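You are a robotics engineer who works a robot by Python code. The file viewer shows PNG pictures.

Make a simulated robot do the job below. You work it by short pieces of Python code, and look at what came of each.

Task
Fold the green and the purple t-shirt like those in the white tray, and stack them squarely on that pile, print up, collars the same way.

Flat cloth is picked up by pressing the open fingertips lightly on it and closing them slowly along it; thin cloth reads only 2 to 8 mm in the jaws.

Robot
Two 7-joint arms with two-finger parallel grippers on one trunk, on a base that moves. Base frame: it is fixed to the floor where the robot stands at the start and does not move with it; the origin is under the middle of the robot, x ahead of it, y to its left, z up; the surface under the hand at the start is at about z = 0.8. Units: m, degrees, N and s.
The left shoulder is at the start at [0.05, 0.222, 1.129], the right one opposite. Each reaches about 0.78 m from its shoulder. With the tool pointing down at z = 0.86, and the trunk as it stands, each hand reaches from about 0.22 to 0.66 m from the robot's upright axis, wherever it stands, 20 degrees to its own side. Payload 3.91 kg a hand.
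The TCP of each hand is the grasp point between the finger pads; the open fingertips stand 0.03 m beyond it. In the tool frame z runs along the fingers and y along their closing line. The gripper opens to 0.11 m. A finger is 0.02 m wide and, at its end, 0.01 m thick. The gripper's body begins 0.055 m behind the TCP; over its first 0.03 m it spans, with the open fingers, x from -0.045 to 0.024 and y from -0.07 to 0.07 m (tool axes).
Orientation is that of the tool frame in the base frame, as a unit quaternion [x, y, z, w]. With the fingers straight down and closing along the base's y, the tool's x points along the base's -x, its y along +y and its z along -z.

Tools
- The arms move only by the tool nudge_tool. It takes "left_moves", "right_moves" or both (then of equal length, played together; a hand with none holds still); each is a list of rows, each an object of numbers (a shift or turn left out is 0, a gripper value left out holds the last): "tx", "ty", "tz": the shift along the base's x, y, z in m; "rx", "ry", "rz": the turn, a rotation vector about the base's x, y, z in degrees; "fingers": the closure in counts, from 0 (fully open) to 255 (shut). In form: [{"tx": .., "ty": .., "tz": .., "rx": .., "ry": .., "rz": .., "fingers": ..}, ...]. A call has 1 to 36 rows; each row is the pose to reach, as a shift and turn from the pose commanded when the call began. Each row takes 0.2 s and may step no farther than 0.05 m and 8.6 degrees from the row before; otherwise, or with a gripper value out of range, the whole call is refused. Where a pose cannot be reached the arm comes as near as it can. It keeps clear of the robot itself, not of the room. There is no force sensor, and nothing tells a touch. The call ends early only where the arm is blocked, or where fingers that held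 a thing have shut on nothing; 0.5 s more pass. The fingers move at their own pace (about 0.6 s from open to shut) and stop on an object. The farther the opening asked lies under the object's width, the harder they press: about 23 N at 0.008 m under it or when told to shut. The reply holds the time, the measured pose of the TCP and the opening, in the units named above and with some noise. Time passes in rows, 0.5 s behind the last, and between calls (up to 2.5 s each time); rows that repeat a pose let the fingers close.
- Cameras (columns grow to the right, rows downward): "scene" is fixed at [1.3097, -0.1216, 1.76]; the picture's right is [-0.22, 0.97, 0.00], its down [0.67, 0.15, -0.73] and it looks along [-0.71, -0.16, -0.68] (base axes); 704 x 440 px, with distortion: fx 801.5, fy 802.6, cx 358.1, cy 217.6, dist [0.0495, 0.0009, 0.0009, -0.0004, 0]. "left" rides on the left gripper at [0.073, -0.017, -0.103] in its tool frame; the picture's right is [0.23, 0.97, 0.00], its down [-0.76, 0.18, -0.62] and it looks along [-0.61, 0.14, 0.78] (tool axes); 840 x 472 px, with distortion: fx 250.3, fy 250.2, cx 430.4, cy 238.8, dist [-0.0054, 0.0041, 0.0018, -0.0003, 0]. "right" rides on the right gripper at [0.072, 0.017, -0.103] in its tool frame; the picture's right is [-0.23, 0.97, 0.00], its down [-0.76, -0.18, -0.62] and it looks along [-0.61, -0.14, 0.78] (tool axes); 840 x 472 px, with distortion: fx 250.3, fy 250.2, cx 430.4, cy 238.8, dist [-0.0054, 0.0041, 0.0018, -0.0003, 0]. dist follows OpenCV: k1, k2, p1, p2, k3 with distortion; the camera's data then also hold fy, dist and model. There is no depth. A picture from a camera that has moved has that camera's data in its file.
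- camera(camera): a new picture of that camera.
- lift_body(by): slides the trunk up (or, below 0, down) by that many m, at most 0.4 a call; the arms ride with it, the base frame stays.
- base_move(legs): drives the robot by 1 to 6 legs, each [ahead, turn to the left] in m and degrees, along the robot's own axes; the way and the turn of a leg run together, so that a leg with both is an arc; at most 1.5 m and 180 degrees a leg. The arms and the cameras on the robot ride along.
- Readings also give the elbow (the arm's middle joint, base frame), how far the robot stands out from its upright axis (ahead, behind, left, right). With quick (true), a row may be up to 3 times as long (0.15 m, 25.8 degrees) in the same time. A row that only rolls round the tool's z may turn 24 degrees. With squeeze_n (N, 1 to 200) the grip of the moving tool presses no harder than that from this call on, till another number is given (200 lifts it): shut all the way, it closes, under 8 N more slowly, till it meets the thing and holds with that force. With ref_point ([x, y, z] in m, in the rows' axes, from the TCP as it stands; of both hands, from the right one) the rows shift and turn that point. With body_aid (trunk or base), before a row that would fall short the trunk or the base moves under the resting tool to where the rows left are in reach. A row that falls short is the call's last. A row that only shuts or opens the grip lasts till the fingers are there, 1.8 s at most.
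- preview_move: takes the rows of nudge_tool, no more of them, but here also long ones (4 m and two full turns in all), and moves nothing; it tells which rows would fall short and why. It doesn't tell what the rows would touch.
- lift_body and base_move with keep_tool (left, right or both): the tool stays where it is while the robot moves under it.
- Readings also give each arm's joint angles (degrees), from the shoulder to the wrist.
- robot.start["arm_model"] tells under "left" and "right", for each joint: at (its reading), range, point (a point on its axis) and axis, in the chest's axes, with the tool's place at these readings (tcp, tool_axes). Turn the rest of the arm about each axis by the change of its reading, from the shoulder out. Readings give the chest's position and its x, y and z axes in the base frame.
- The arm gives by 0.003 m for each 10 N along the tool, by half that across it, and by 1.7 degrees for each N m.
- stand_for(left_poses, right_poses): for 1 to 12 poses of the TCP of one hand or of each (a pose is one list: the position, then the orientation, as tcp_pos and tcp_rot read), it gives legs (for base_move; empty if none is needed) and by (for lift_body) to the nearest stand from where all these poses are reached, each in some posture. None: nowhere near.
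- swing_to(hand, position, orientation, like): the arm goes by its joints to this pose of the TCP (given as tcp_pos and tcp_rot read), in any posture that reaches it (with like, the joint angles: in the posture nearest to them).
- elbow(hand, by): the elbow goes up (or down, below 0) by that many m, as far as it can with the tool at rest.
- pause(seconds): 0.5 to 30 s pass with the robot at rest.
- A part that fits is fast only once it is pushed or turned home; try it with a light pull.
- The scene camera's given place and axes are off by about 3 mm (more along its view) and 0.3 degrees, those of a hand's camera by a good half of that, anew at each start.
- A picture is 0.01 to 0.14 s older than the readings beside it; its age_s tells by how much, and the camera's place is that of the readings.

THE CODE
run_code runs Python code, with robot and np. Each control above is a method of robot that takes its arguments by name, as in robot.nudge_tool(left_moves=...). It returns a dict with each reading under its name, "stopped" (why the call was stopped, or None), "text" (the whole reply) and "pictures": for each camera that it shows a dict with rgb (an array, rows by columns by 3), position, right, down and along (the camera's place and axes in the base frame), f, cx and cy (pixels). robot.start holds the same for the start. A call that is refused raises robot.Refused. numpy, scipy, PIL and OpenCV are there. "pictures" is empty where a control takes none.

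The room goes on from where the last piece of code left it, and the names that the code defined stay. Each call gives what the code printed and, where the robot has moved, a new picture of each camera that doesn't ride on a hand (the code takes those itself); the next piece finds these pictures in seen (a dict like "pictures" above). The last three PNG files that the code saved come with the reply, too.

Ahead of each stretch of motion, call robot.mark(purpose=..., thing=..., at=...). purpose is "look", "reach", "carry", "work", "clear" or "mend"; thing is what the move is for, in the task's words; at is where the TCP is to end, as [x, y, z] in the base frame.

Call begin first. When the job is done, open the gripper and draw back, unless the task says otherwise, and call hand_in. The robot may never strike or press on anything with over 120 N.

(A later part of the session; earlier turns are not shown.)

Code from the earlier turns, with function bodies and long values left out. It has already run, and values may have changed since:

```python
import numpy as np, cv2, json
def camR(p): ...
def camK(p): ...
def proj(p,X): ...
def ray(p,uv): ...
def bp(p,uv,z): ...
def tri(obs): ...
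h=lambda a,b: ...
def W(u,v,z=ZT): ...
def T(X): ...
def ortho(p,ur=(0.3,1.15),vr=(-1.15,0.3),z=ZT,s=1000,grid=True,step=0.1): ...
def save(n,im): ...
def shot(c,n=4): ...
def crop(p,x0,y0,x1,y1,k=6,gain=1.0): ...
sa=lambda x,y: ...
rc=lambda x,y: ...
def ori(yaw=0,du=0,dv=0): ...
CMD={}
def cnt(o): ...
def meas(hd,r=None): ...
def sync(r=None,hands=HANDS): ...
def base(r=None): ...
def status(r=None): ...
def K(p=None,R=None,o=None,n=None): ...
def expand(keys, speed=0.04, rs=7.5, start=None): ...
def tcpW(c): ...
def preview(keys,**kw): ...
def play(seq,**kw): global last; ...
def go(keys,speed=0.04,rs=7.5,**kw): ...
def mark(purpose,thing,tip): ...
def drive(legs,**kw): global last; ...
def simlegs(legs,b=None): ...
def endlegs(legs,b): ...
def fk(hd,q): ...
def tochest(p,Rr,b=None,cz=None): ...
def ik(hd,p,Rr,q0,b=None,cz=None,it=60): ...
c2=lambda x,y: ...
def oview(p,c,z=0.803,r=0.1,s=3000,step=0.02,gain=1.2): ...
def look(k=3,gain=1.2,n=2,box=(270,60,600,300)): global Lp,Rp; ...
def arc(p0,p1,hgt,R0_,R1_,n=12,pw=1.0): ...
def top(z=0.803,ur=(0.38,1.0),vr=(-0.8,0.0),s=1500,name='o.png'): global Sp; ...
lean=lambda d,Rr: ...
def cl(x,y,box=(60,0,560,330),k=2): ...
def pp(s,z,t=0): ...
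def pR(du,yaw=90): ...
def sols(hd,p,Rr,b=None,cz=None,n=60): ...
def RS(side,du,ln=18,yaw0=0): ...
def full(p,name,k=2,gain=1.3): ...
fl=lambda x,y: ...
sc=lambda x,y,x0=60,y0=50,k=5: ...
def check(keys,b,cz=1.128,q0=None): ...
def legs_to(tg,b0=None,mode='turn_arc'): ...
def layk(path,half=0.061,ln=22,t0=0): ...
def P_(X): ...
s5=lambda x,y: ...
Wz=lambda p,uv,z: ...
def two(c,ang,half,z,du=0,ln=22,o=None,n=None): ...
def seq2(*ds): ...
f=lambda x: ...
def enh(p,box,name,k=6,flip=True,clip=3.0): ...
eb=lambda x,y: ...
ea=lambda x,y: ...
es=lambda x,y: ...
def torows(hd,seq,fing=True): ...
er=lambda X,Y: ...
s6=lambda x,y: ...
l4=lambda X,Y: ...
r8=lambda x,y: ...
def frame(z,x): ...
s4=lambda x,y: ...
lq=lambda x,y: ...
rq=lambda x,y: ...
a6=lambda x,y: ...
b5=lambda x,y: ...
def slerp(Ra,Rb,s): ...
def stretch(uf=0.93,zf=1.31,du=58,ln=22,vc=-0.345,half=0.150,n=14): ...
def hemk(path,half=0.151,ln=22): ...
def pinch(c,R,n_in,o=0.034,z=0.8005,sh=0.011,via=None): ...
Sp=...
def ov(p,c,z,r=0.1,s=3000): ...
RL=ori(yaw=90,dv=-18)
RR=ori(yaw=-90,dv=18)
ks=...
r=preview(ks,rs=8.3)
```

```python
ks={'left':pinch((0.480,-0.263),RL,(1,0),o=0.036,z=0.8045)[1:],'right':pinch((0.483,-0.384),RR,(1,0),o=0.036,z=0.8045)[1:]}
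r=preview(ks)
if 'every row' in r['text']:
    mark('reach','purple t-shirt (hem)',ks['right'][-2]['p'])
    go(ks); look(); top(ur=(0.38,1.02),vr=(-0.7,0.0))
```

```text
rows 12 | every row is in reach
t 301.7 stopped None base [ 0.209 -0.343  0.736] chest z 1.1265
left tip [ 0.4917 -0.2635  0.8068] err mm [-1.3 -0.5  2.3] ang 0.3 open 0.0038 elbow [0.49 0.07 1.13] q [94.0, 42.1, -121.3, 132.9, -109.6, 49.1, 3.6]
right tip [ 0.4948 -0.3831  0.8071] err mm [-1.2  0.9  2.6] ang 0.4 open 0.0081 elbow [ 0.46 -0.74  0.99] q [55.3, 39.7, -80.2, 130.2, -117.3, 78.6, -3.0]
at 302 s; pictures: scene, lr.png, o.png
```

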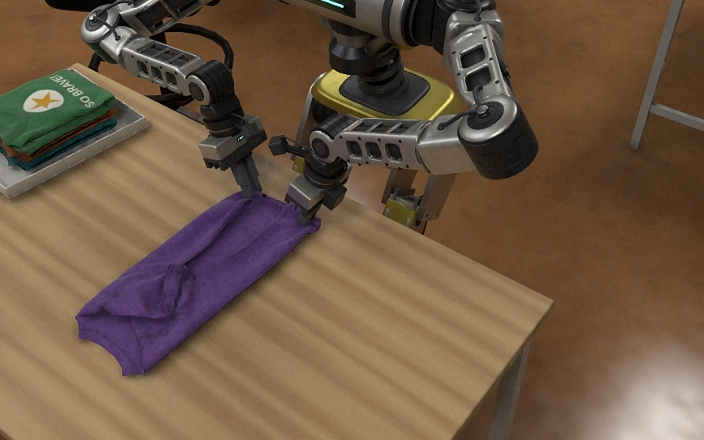

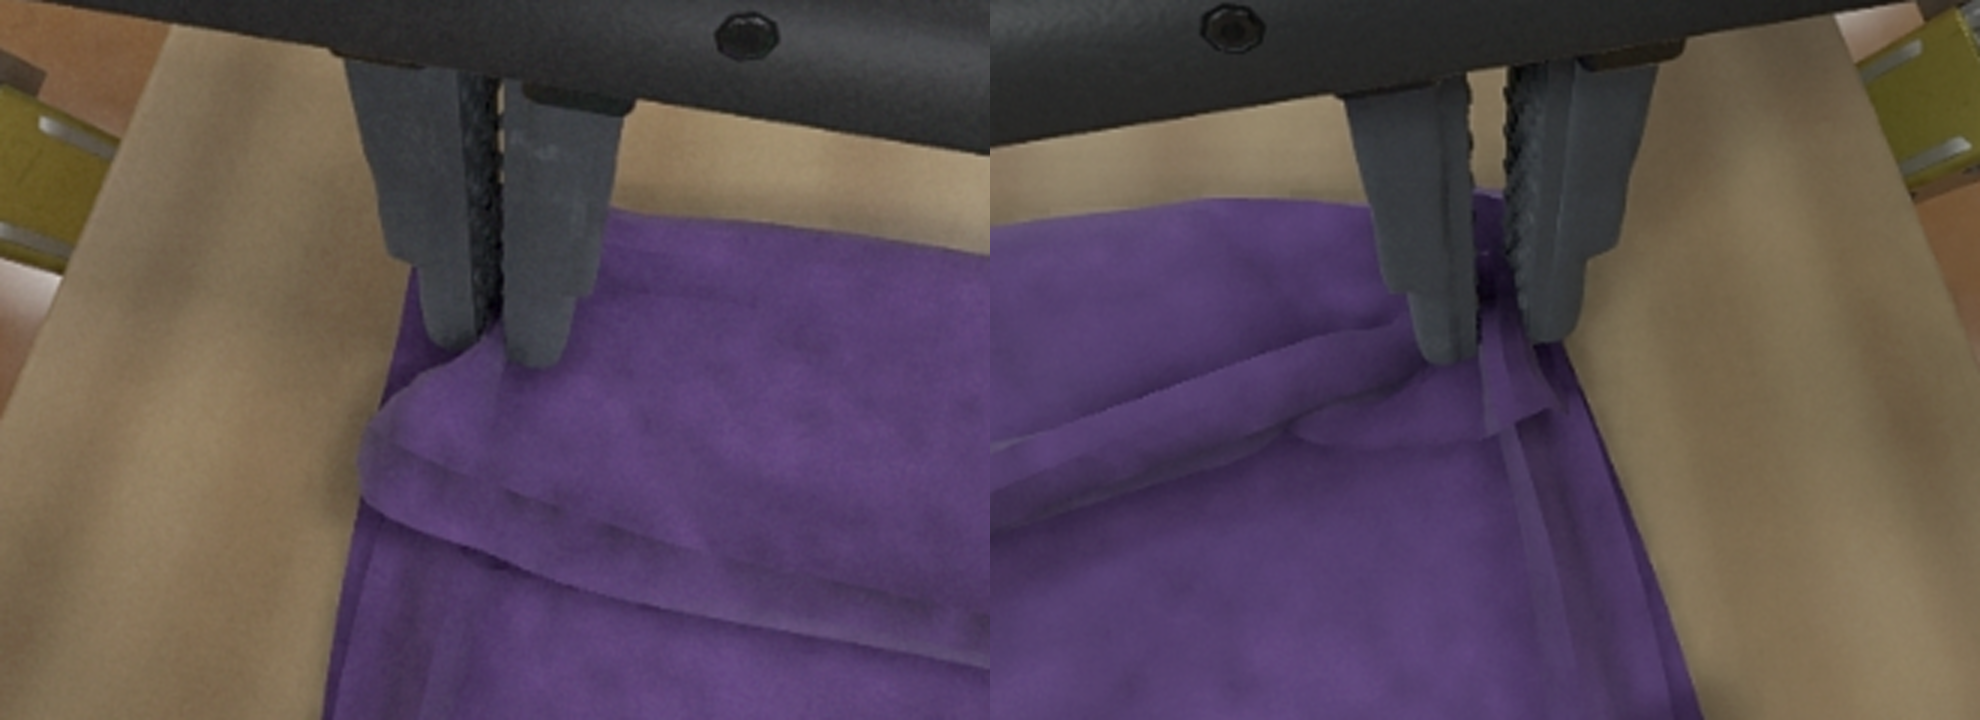

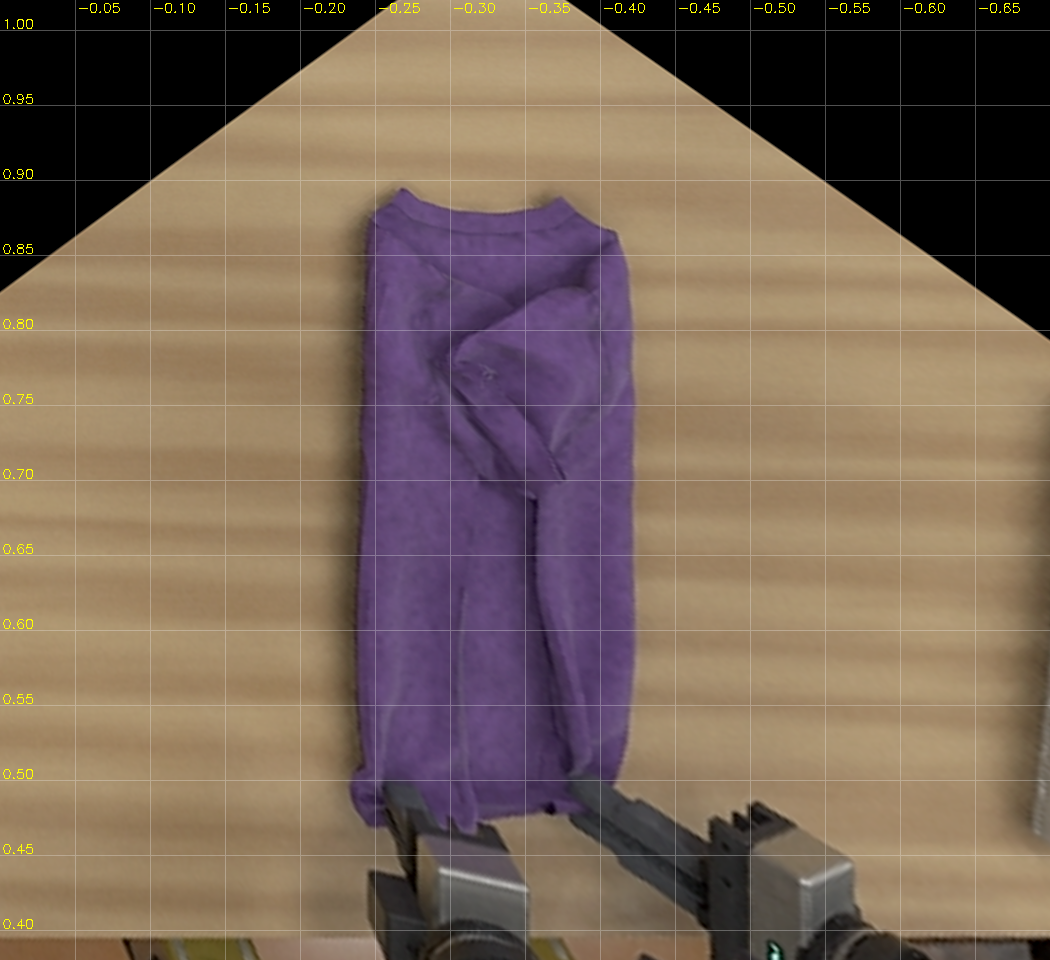

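```python
ks={'left':[K((0.497,-0.263,0.838),RL,n=2)],'right':[K((0.500,-0.384,0.838),RR,n=2)]}
mark('work','purple t-shirt (fold in half)',(0.52,-0.384,0.94))
go(ks); look(); Sp=shot('scene',4); enh(Sp,(220,140,360,260),'a.png',8)
```

```text
t 302.5 stopped None base [ 0.209 -0.343  0.736] chest z 1.1264
left tip [ 0.4965 -0.2625  0.8384] err mm [-0.5  0.5  0.4] ang 0.2 open 0.0036 elbow [0.48 0.08 1.15] q [98.5, 43.7, -118.3, 134.6, -102.2, 51.7, 1.0]
right tip [ 0.4994 -0.3839  0.838 ] err mm [-0.6  0.1 -0. ] ang 0.3 open 0.008 elbow [ 0.47 -0.74  1.  ] q [58.9, 39.4, -76.9, 131.9, -112.1, 82.1, -1.6]
at 303 s; pictures: scene, lr.png, a.png
```

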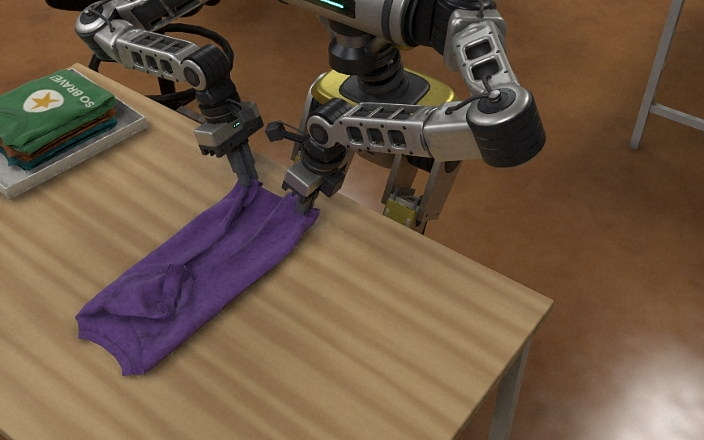

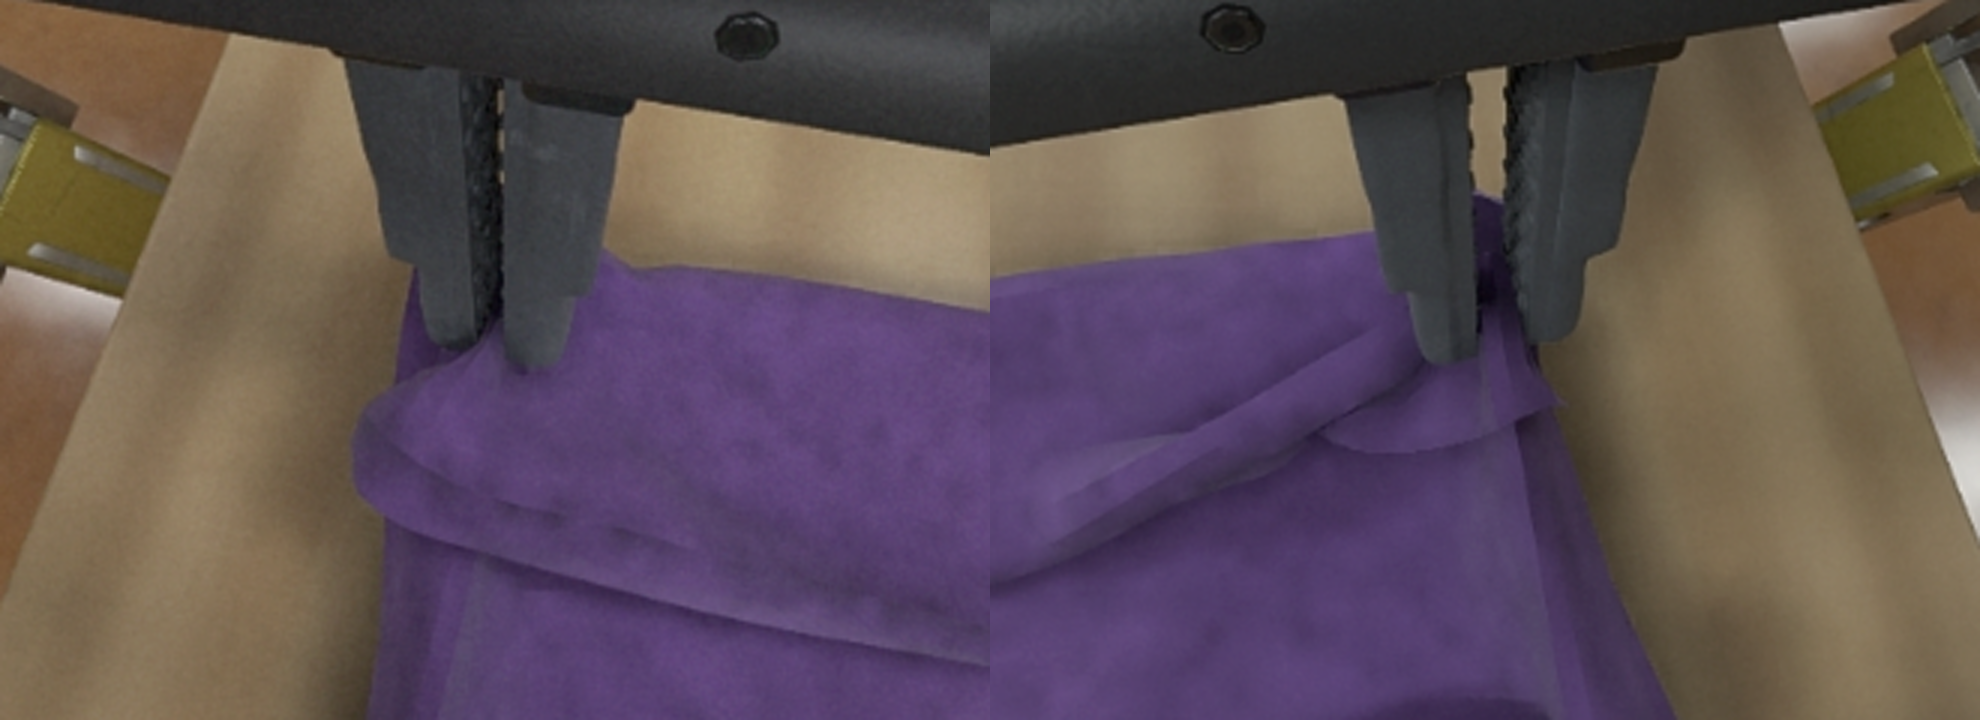

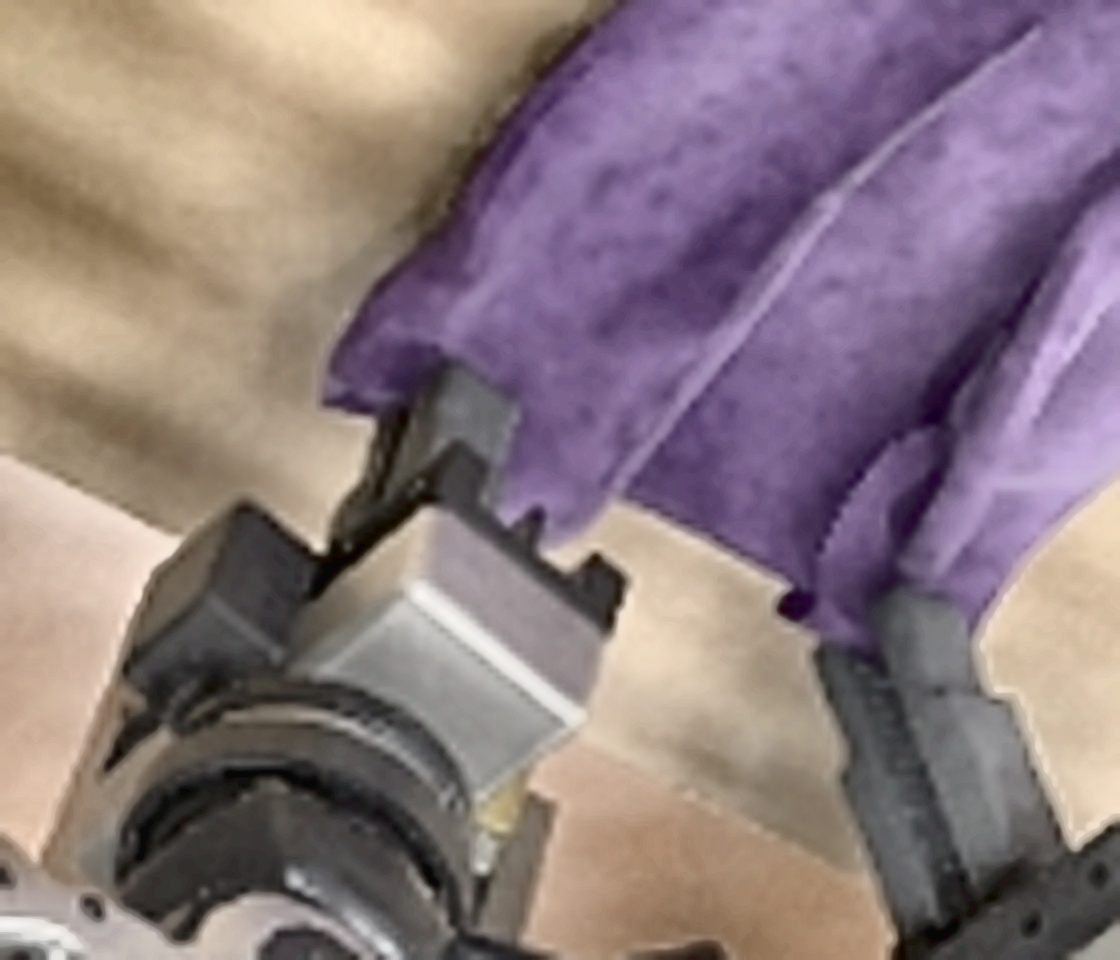

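```python
ks={'left':[K((0.52,-0.263,0.94),RL)],'right':[K((0.523,-0.384,0.94),RR)]}
go(ks); look(); Sp=shot('scene',4); enh(Sp,(170,100,360,280),'a.png',6)
```

```text
t 304.3 stopped None base [ 0.209 -0.343  0.736] chest z 1.1265
left tip [ 0.5202 -0.2628  0.9401] err mm [0.2 0.2 0.1] ang 0.2 open 0.0036 elbow [0.46 0.08 1.2 ] q [111.3, 46.2, -107.5, 132.1, -77.5, 61.0, -9.0]
right tip [ 0.5225 -0.3832  0.9403] err mm [-0.5  0.8  0.3] ang 0.3 open 0.008 elbow [ 0.5  -0.72  1.06] q [71.6, 36.3, -65.7, 129.6, -93.3, 91.4, 0.1]
at 304 s; pictures: scene, lr.png, a.png
```

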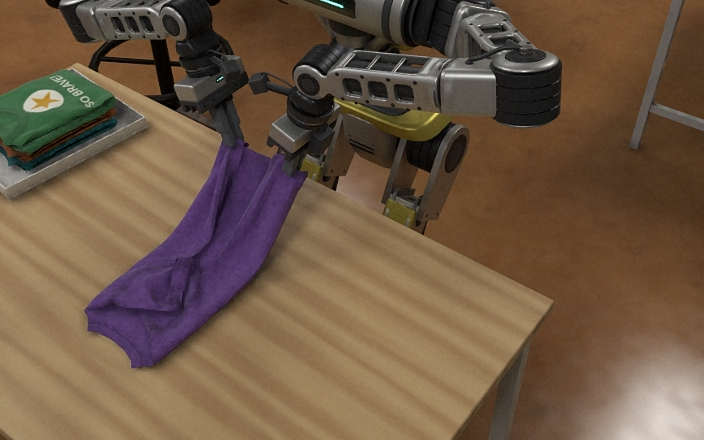

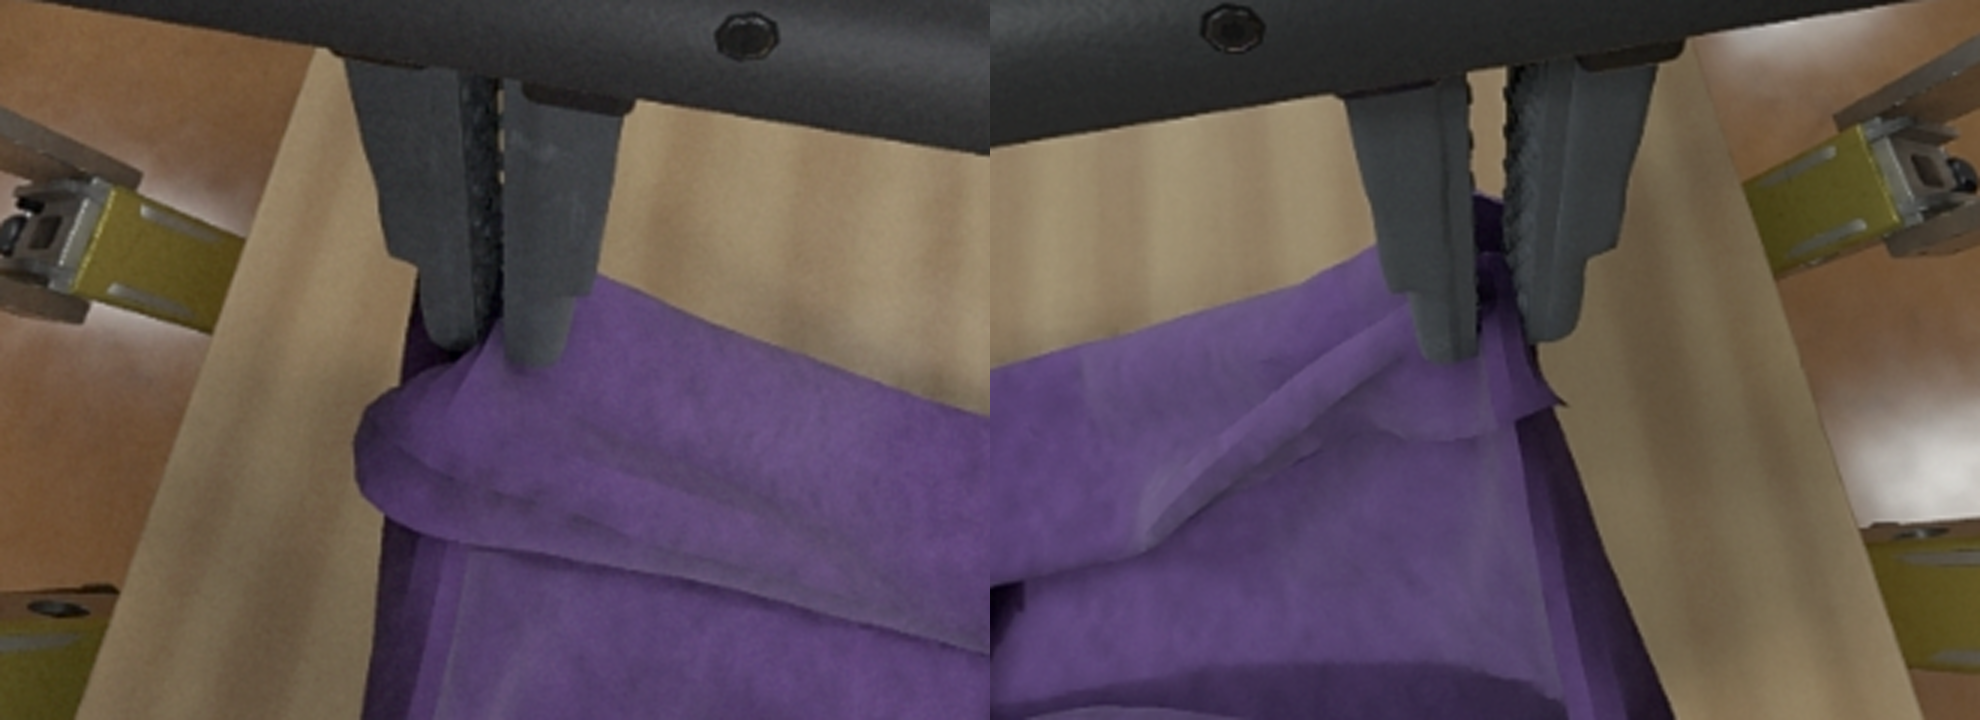

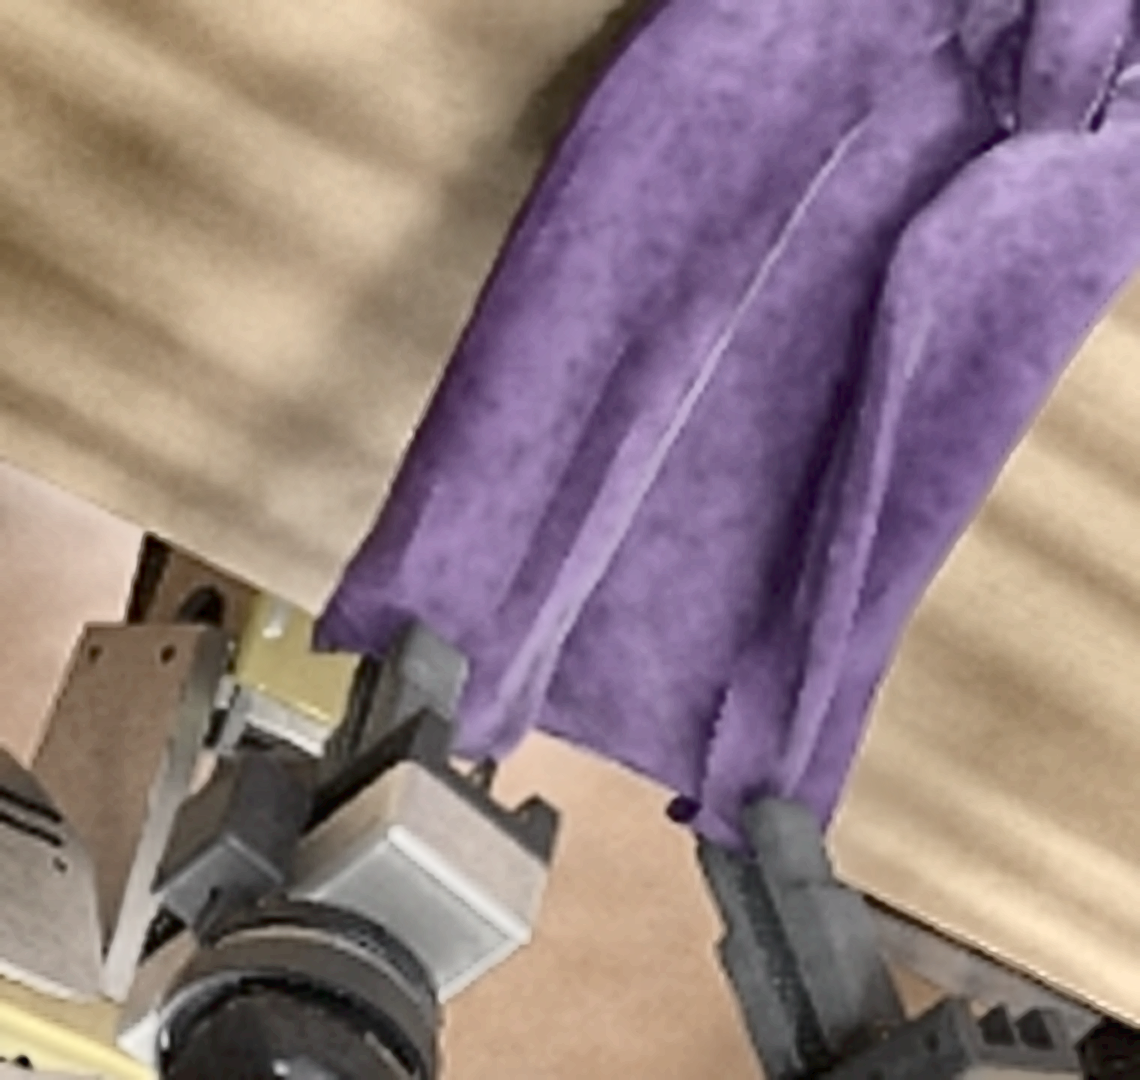

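```python
mark('work','purple t-shirt (fold in half)',(0.313,-0.386,1.015))
drive([[-0.21,0]])
pl,pr=CMD['left']['p'],CMD['right']['p']
ks={'left':[K((0.312,-0.2645,1.005),RL)],'right':[K((0.315,-0.3855,1.005),RR)]}
r=preview(ks)
if 'every row' in r['text']:
    go(ks); top(ur=(0.30,0.75),vr=(-0.6,-0.05),s=2000); look()
```

```text
t 305.9 stopped None base [-0.006 -0.347  0.736] chest z 1.1265
left tip [ 0.3057 -0.2656  0.9403] err mm [0. 0. 0.] ang 0.0 open 0.0036 elbow [0.25 0.08 1.2 ] q [111.3, 46.1, -107.6, 132.2, -77.7, 60.9, -8.8]
right tip [ 0.3081 -0.3858  0.9407] err mm [0. 0. 0.] ang 0.0 open 0.008 elbow [ 0.29 -0.73  1.06] q [71.6, 36.3, -65.8, 129.7, -93.4, 91.4, 0.2]
rows 2 | every row is in reach
t 307.1 stopped None base [-0.006 -0.347  0.736] chest z 1.1265
left tip [ 0.3129 -0.2643  1.005 ] err mm [0.9 0.2 0. ] ang 0.4 open 0.0036 elbow [0.24 0.08 1.22] q [117.0, 46.3, -99.8, 127.7, -65.3, 69.5, -12.7]
right tip [ 0.3157 -0.3853  1.0047] err mm [ 0.7  0.2 -0.3] ang 0.2 open 0.008 elbow [ 0.31 -0.71  1.09] q [79.7, 33.5, -59.7, 125.7, -83.2, 96.8, 2.4]
at 307 s; pictures: scene, o.png, lr.png
```

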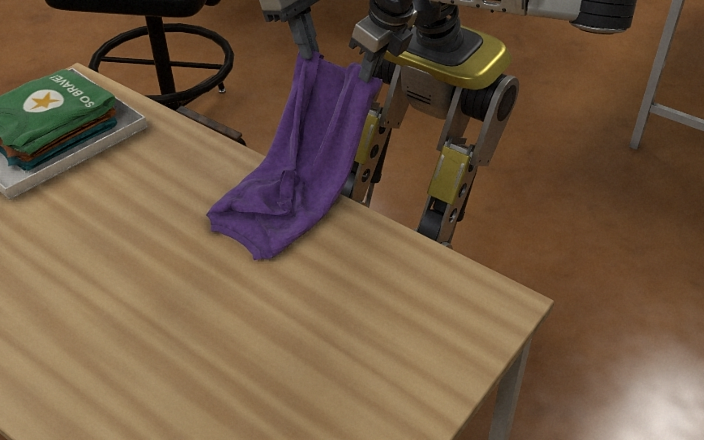

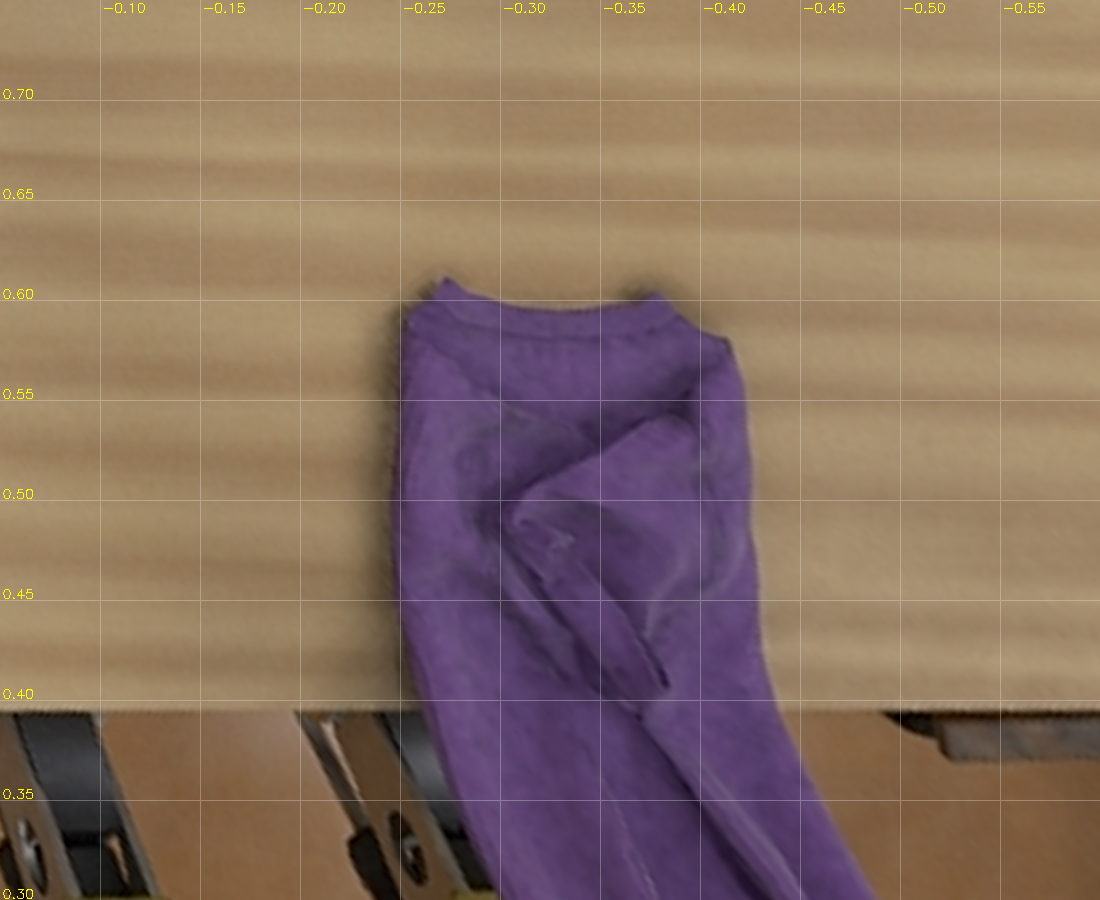

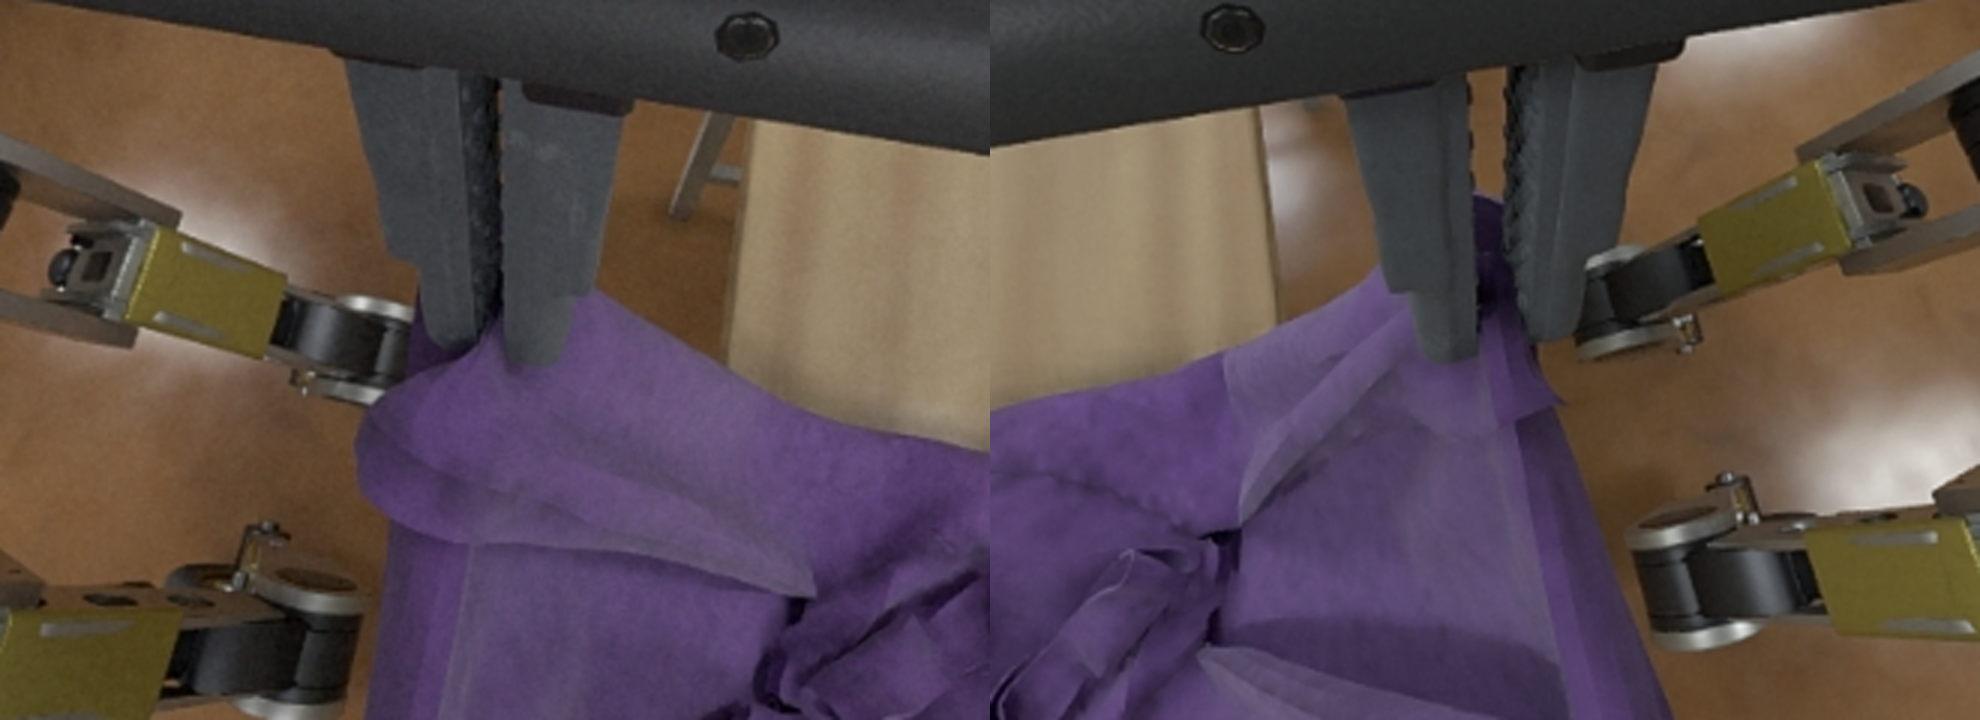

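```python
def hk(path,vl=-0.266,vr=-0.387):
    out={'left':[],'right':[]}
    for q in path:
        u,z,t=q[:3]; o=q[3] if len(q)>3 else None; n=q[4] if len(q)>4 else None
        out['left'].append(K((u-0.001,vl,z),ori(yaw=90,du=t,dv=-18),o,n)); out['right'].append(K((u+0.001,vr,z),ori(yaw=-90,du=t,dv=18),o,n))
    return out
ks=hk([(0.287,1.024,0)])
r=preview(ks)
if 'every row' in r['text']:
    go(ks); top(ur=(0.30,0.75),vr=(-0.6,-0.05),s=2000)
```

```text
rows 1 | every row is in reach
t 308.7 stopped None base [-0.006 -0.347  0.736] chest z 1.1261
left tip [ 0.2875 -0.2665  1.024 ] err mm [ 1.5 -0.5  0. ] ang 0.4 open 0.0036 elbow [0.23 0.08 1.24] q [121.4, 46.9, -98.1, 131.2, -61.2, 70.0, -9.4]
right tip [ 0.2893 -0.3873  1.0231] err mm [ 1.3 -0.3 -0.9] ang 0.2 open 0.008 elbow [ 0.31 -0.71  1.1 ] q [82.4, 33.1, -57.4, 129.6, -78.7, 98.0, 8.1]
at 309 s; pictures: scene, o.png
```

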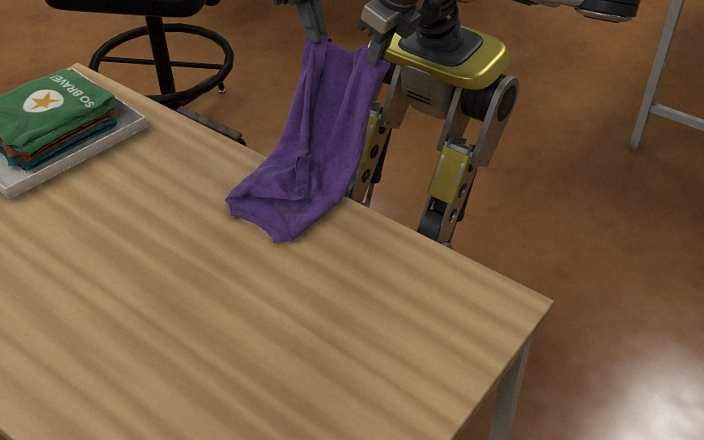

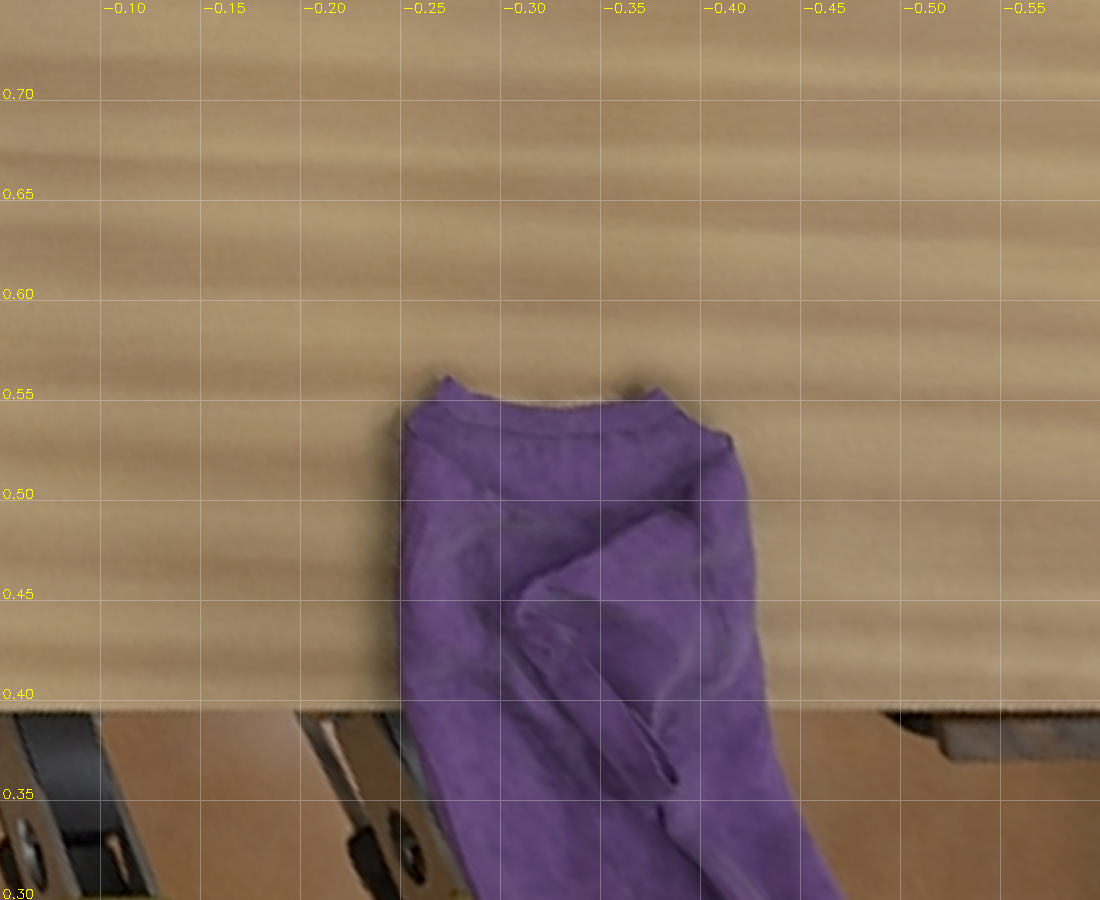

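```python
ks=hk([(0.335,1.005,0),(0.39,0.978,-5),(0.445,0.932,-10),(0.486,0.872,-16),(0.503,0.832,-20)],-0.2675,-0.3885)
r=preview(ks)
if 'every row' in r['text']:
    mark('work','purple t-shirt (fold in half)',ks['right'][-1]['p'])
    go(ks,speed=0.035); top(ur=(0.30,0.75),vr=(-0.6,-0.05),s=2000); Lp=shot('left',3); Rp=shot('right',3); full(Lp,'l.png'); full(Rp,'r.png')
```

```text
rows 10 | every row is in reach
t 311.8 stopped None base [-0.006 -0.347  0.736] chest z 1.126
left tip [ 0.503  -0.2677  0.8322] err mm [ 1.  -0.2  0.2] ang 0.1 open 0.0036 elbow [ 0.33 -0.06  1.1 ] q [85.3, 14.6, -103.8, 49.2, -57.4, 83.7, -61.4]
right tip [ 0.5053 -0.3883  0.8317] err mm [ 1.3  0.2 -0.3] ang 0.3 open 0.0076 elbow [ 0.33 -0.6   1.04] q [71.5, 11.3, -70.1, 48.2, -87.8, 95.5, -54.4]
at 312 s; pictures: scene, o.png, l.png, r.png
```

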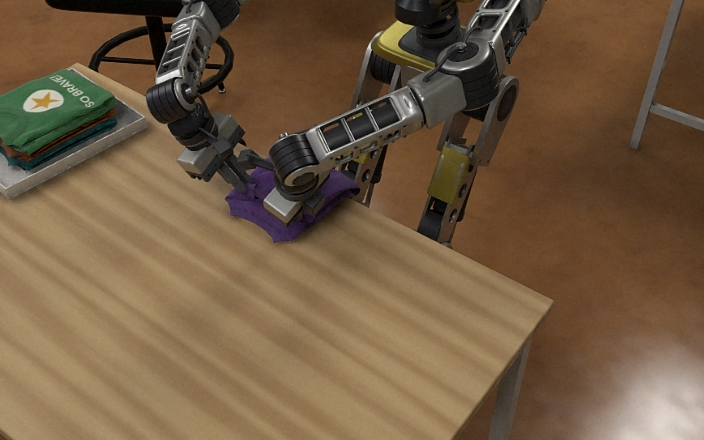

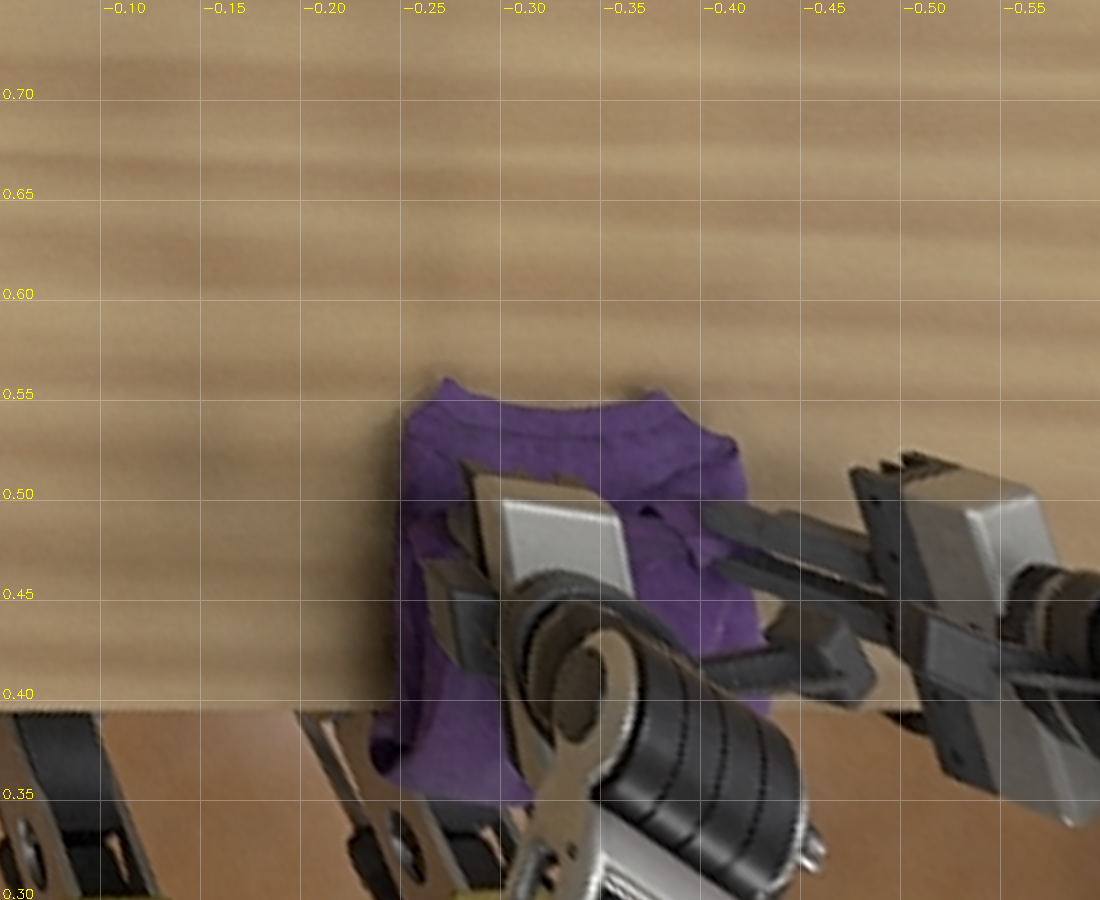

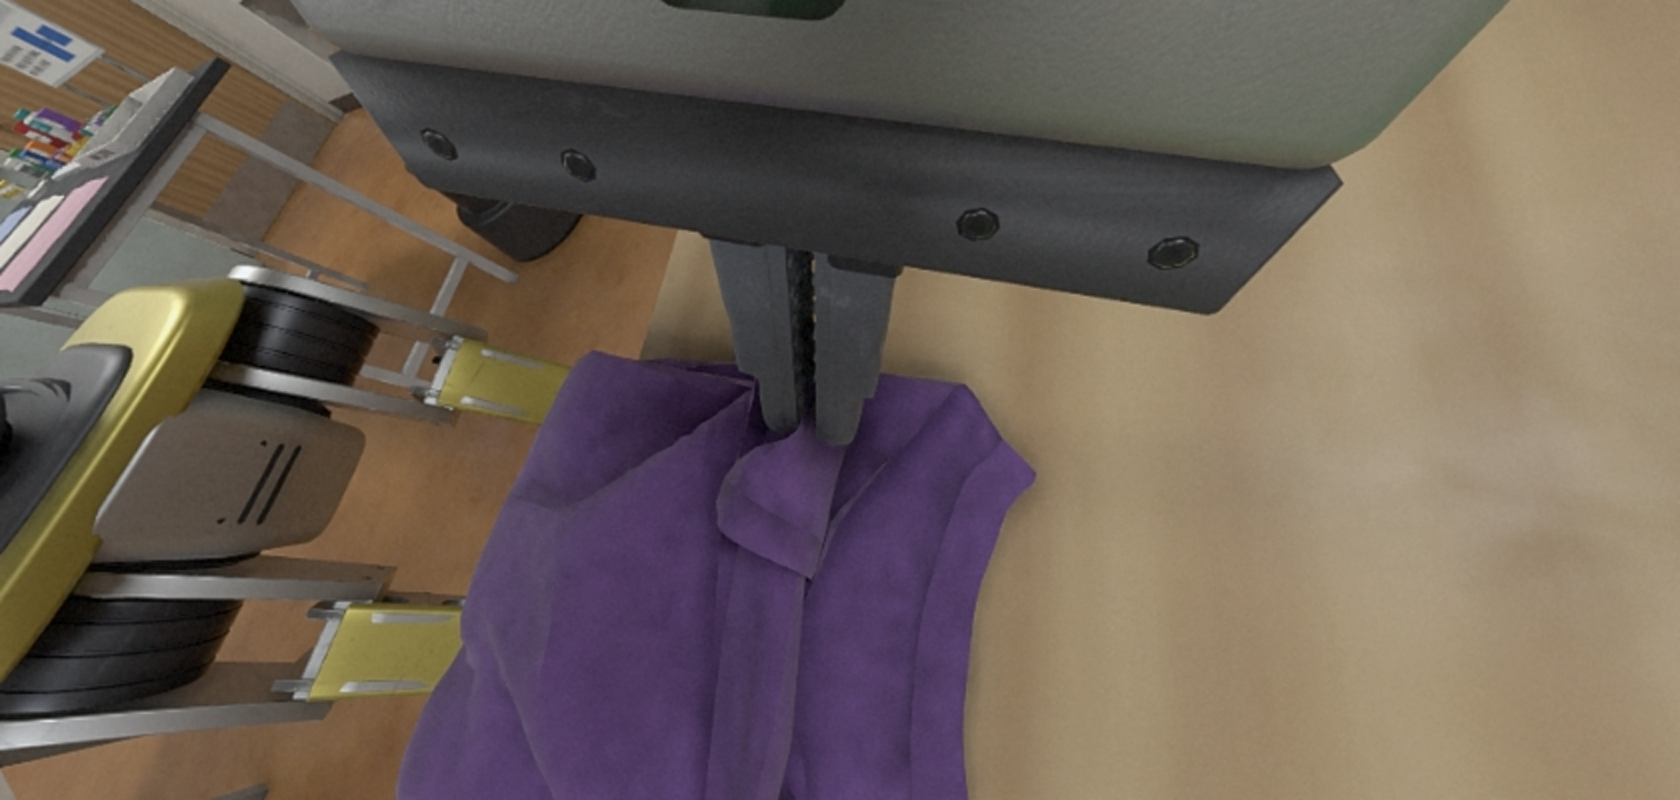

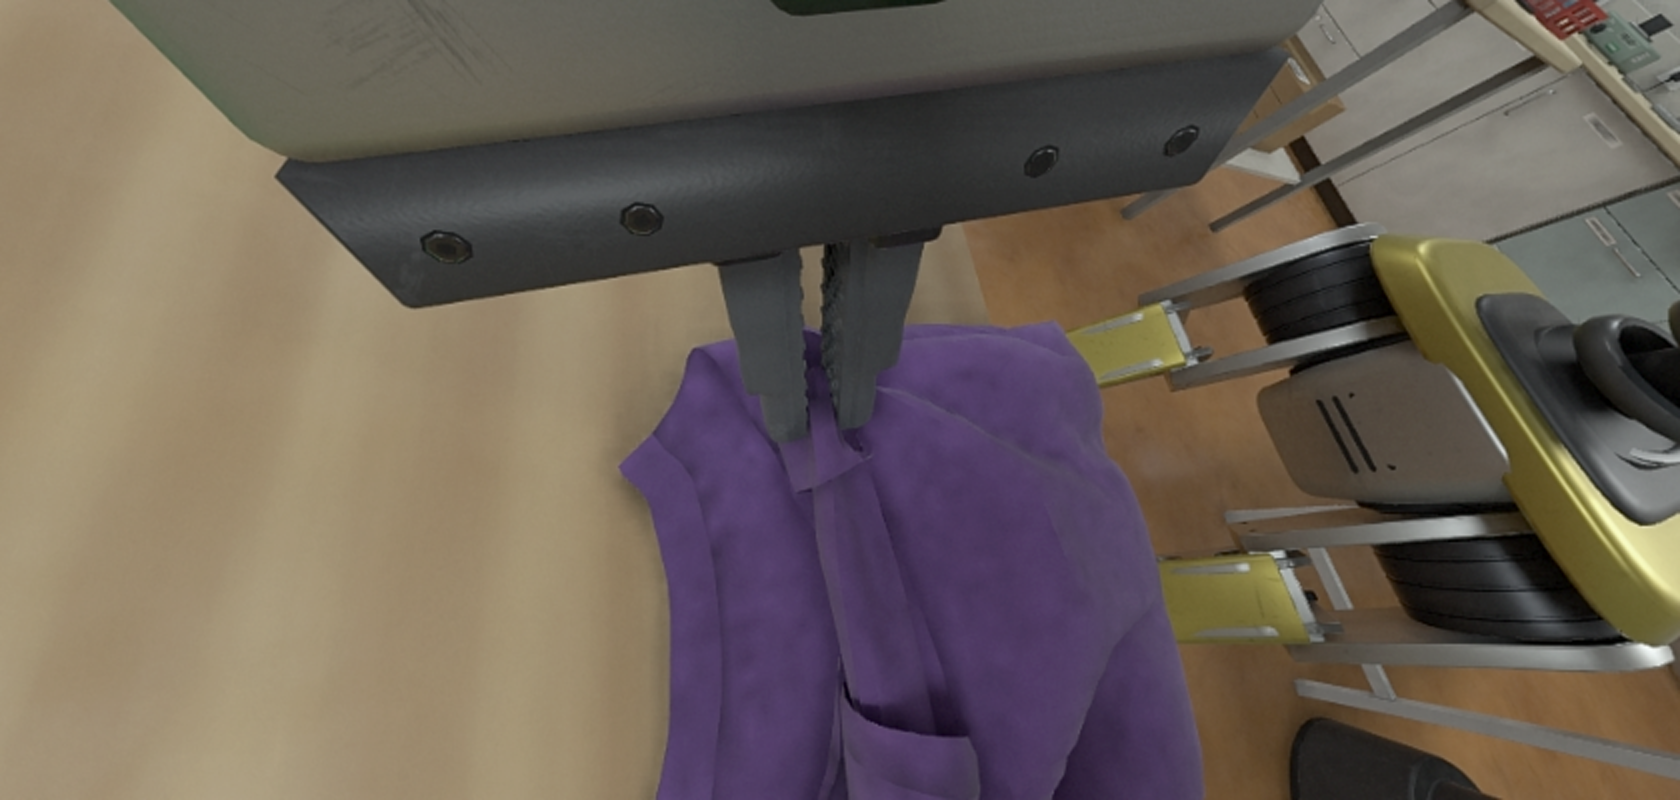

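```python
Sp=shot('scene',8); enh(Sp,(300,150,380,230),'a.png',12,flip=False)
save('c.png',np.hstack([ortho(Lp,(0.30,0.60),(-0.46,-0.20),0.80,2500,step=0.02),ortho(Rp,(0.30,0.60),(-0.46,-0.20),0.80,2500,step=0.02)]))
print(T(Lp['position']),T(Rp['position']))
```

```text
[ 0.56723573 -0.29733274  0.9672    ] [ 0.5697487  -0.35919335  0.9672    ]
at 312 s; pictures: a.png, c.png
```

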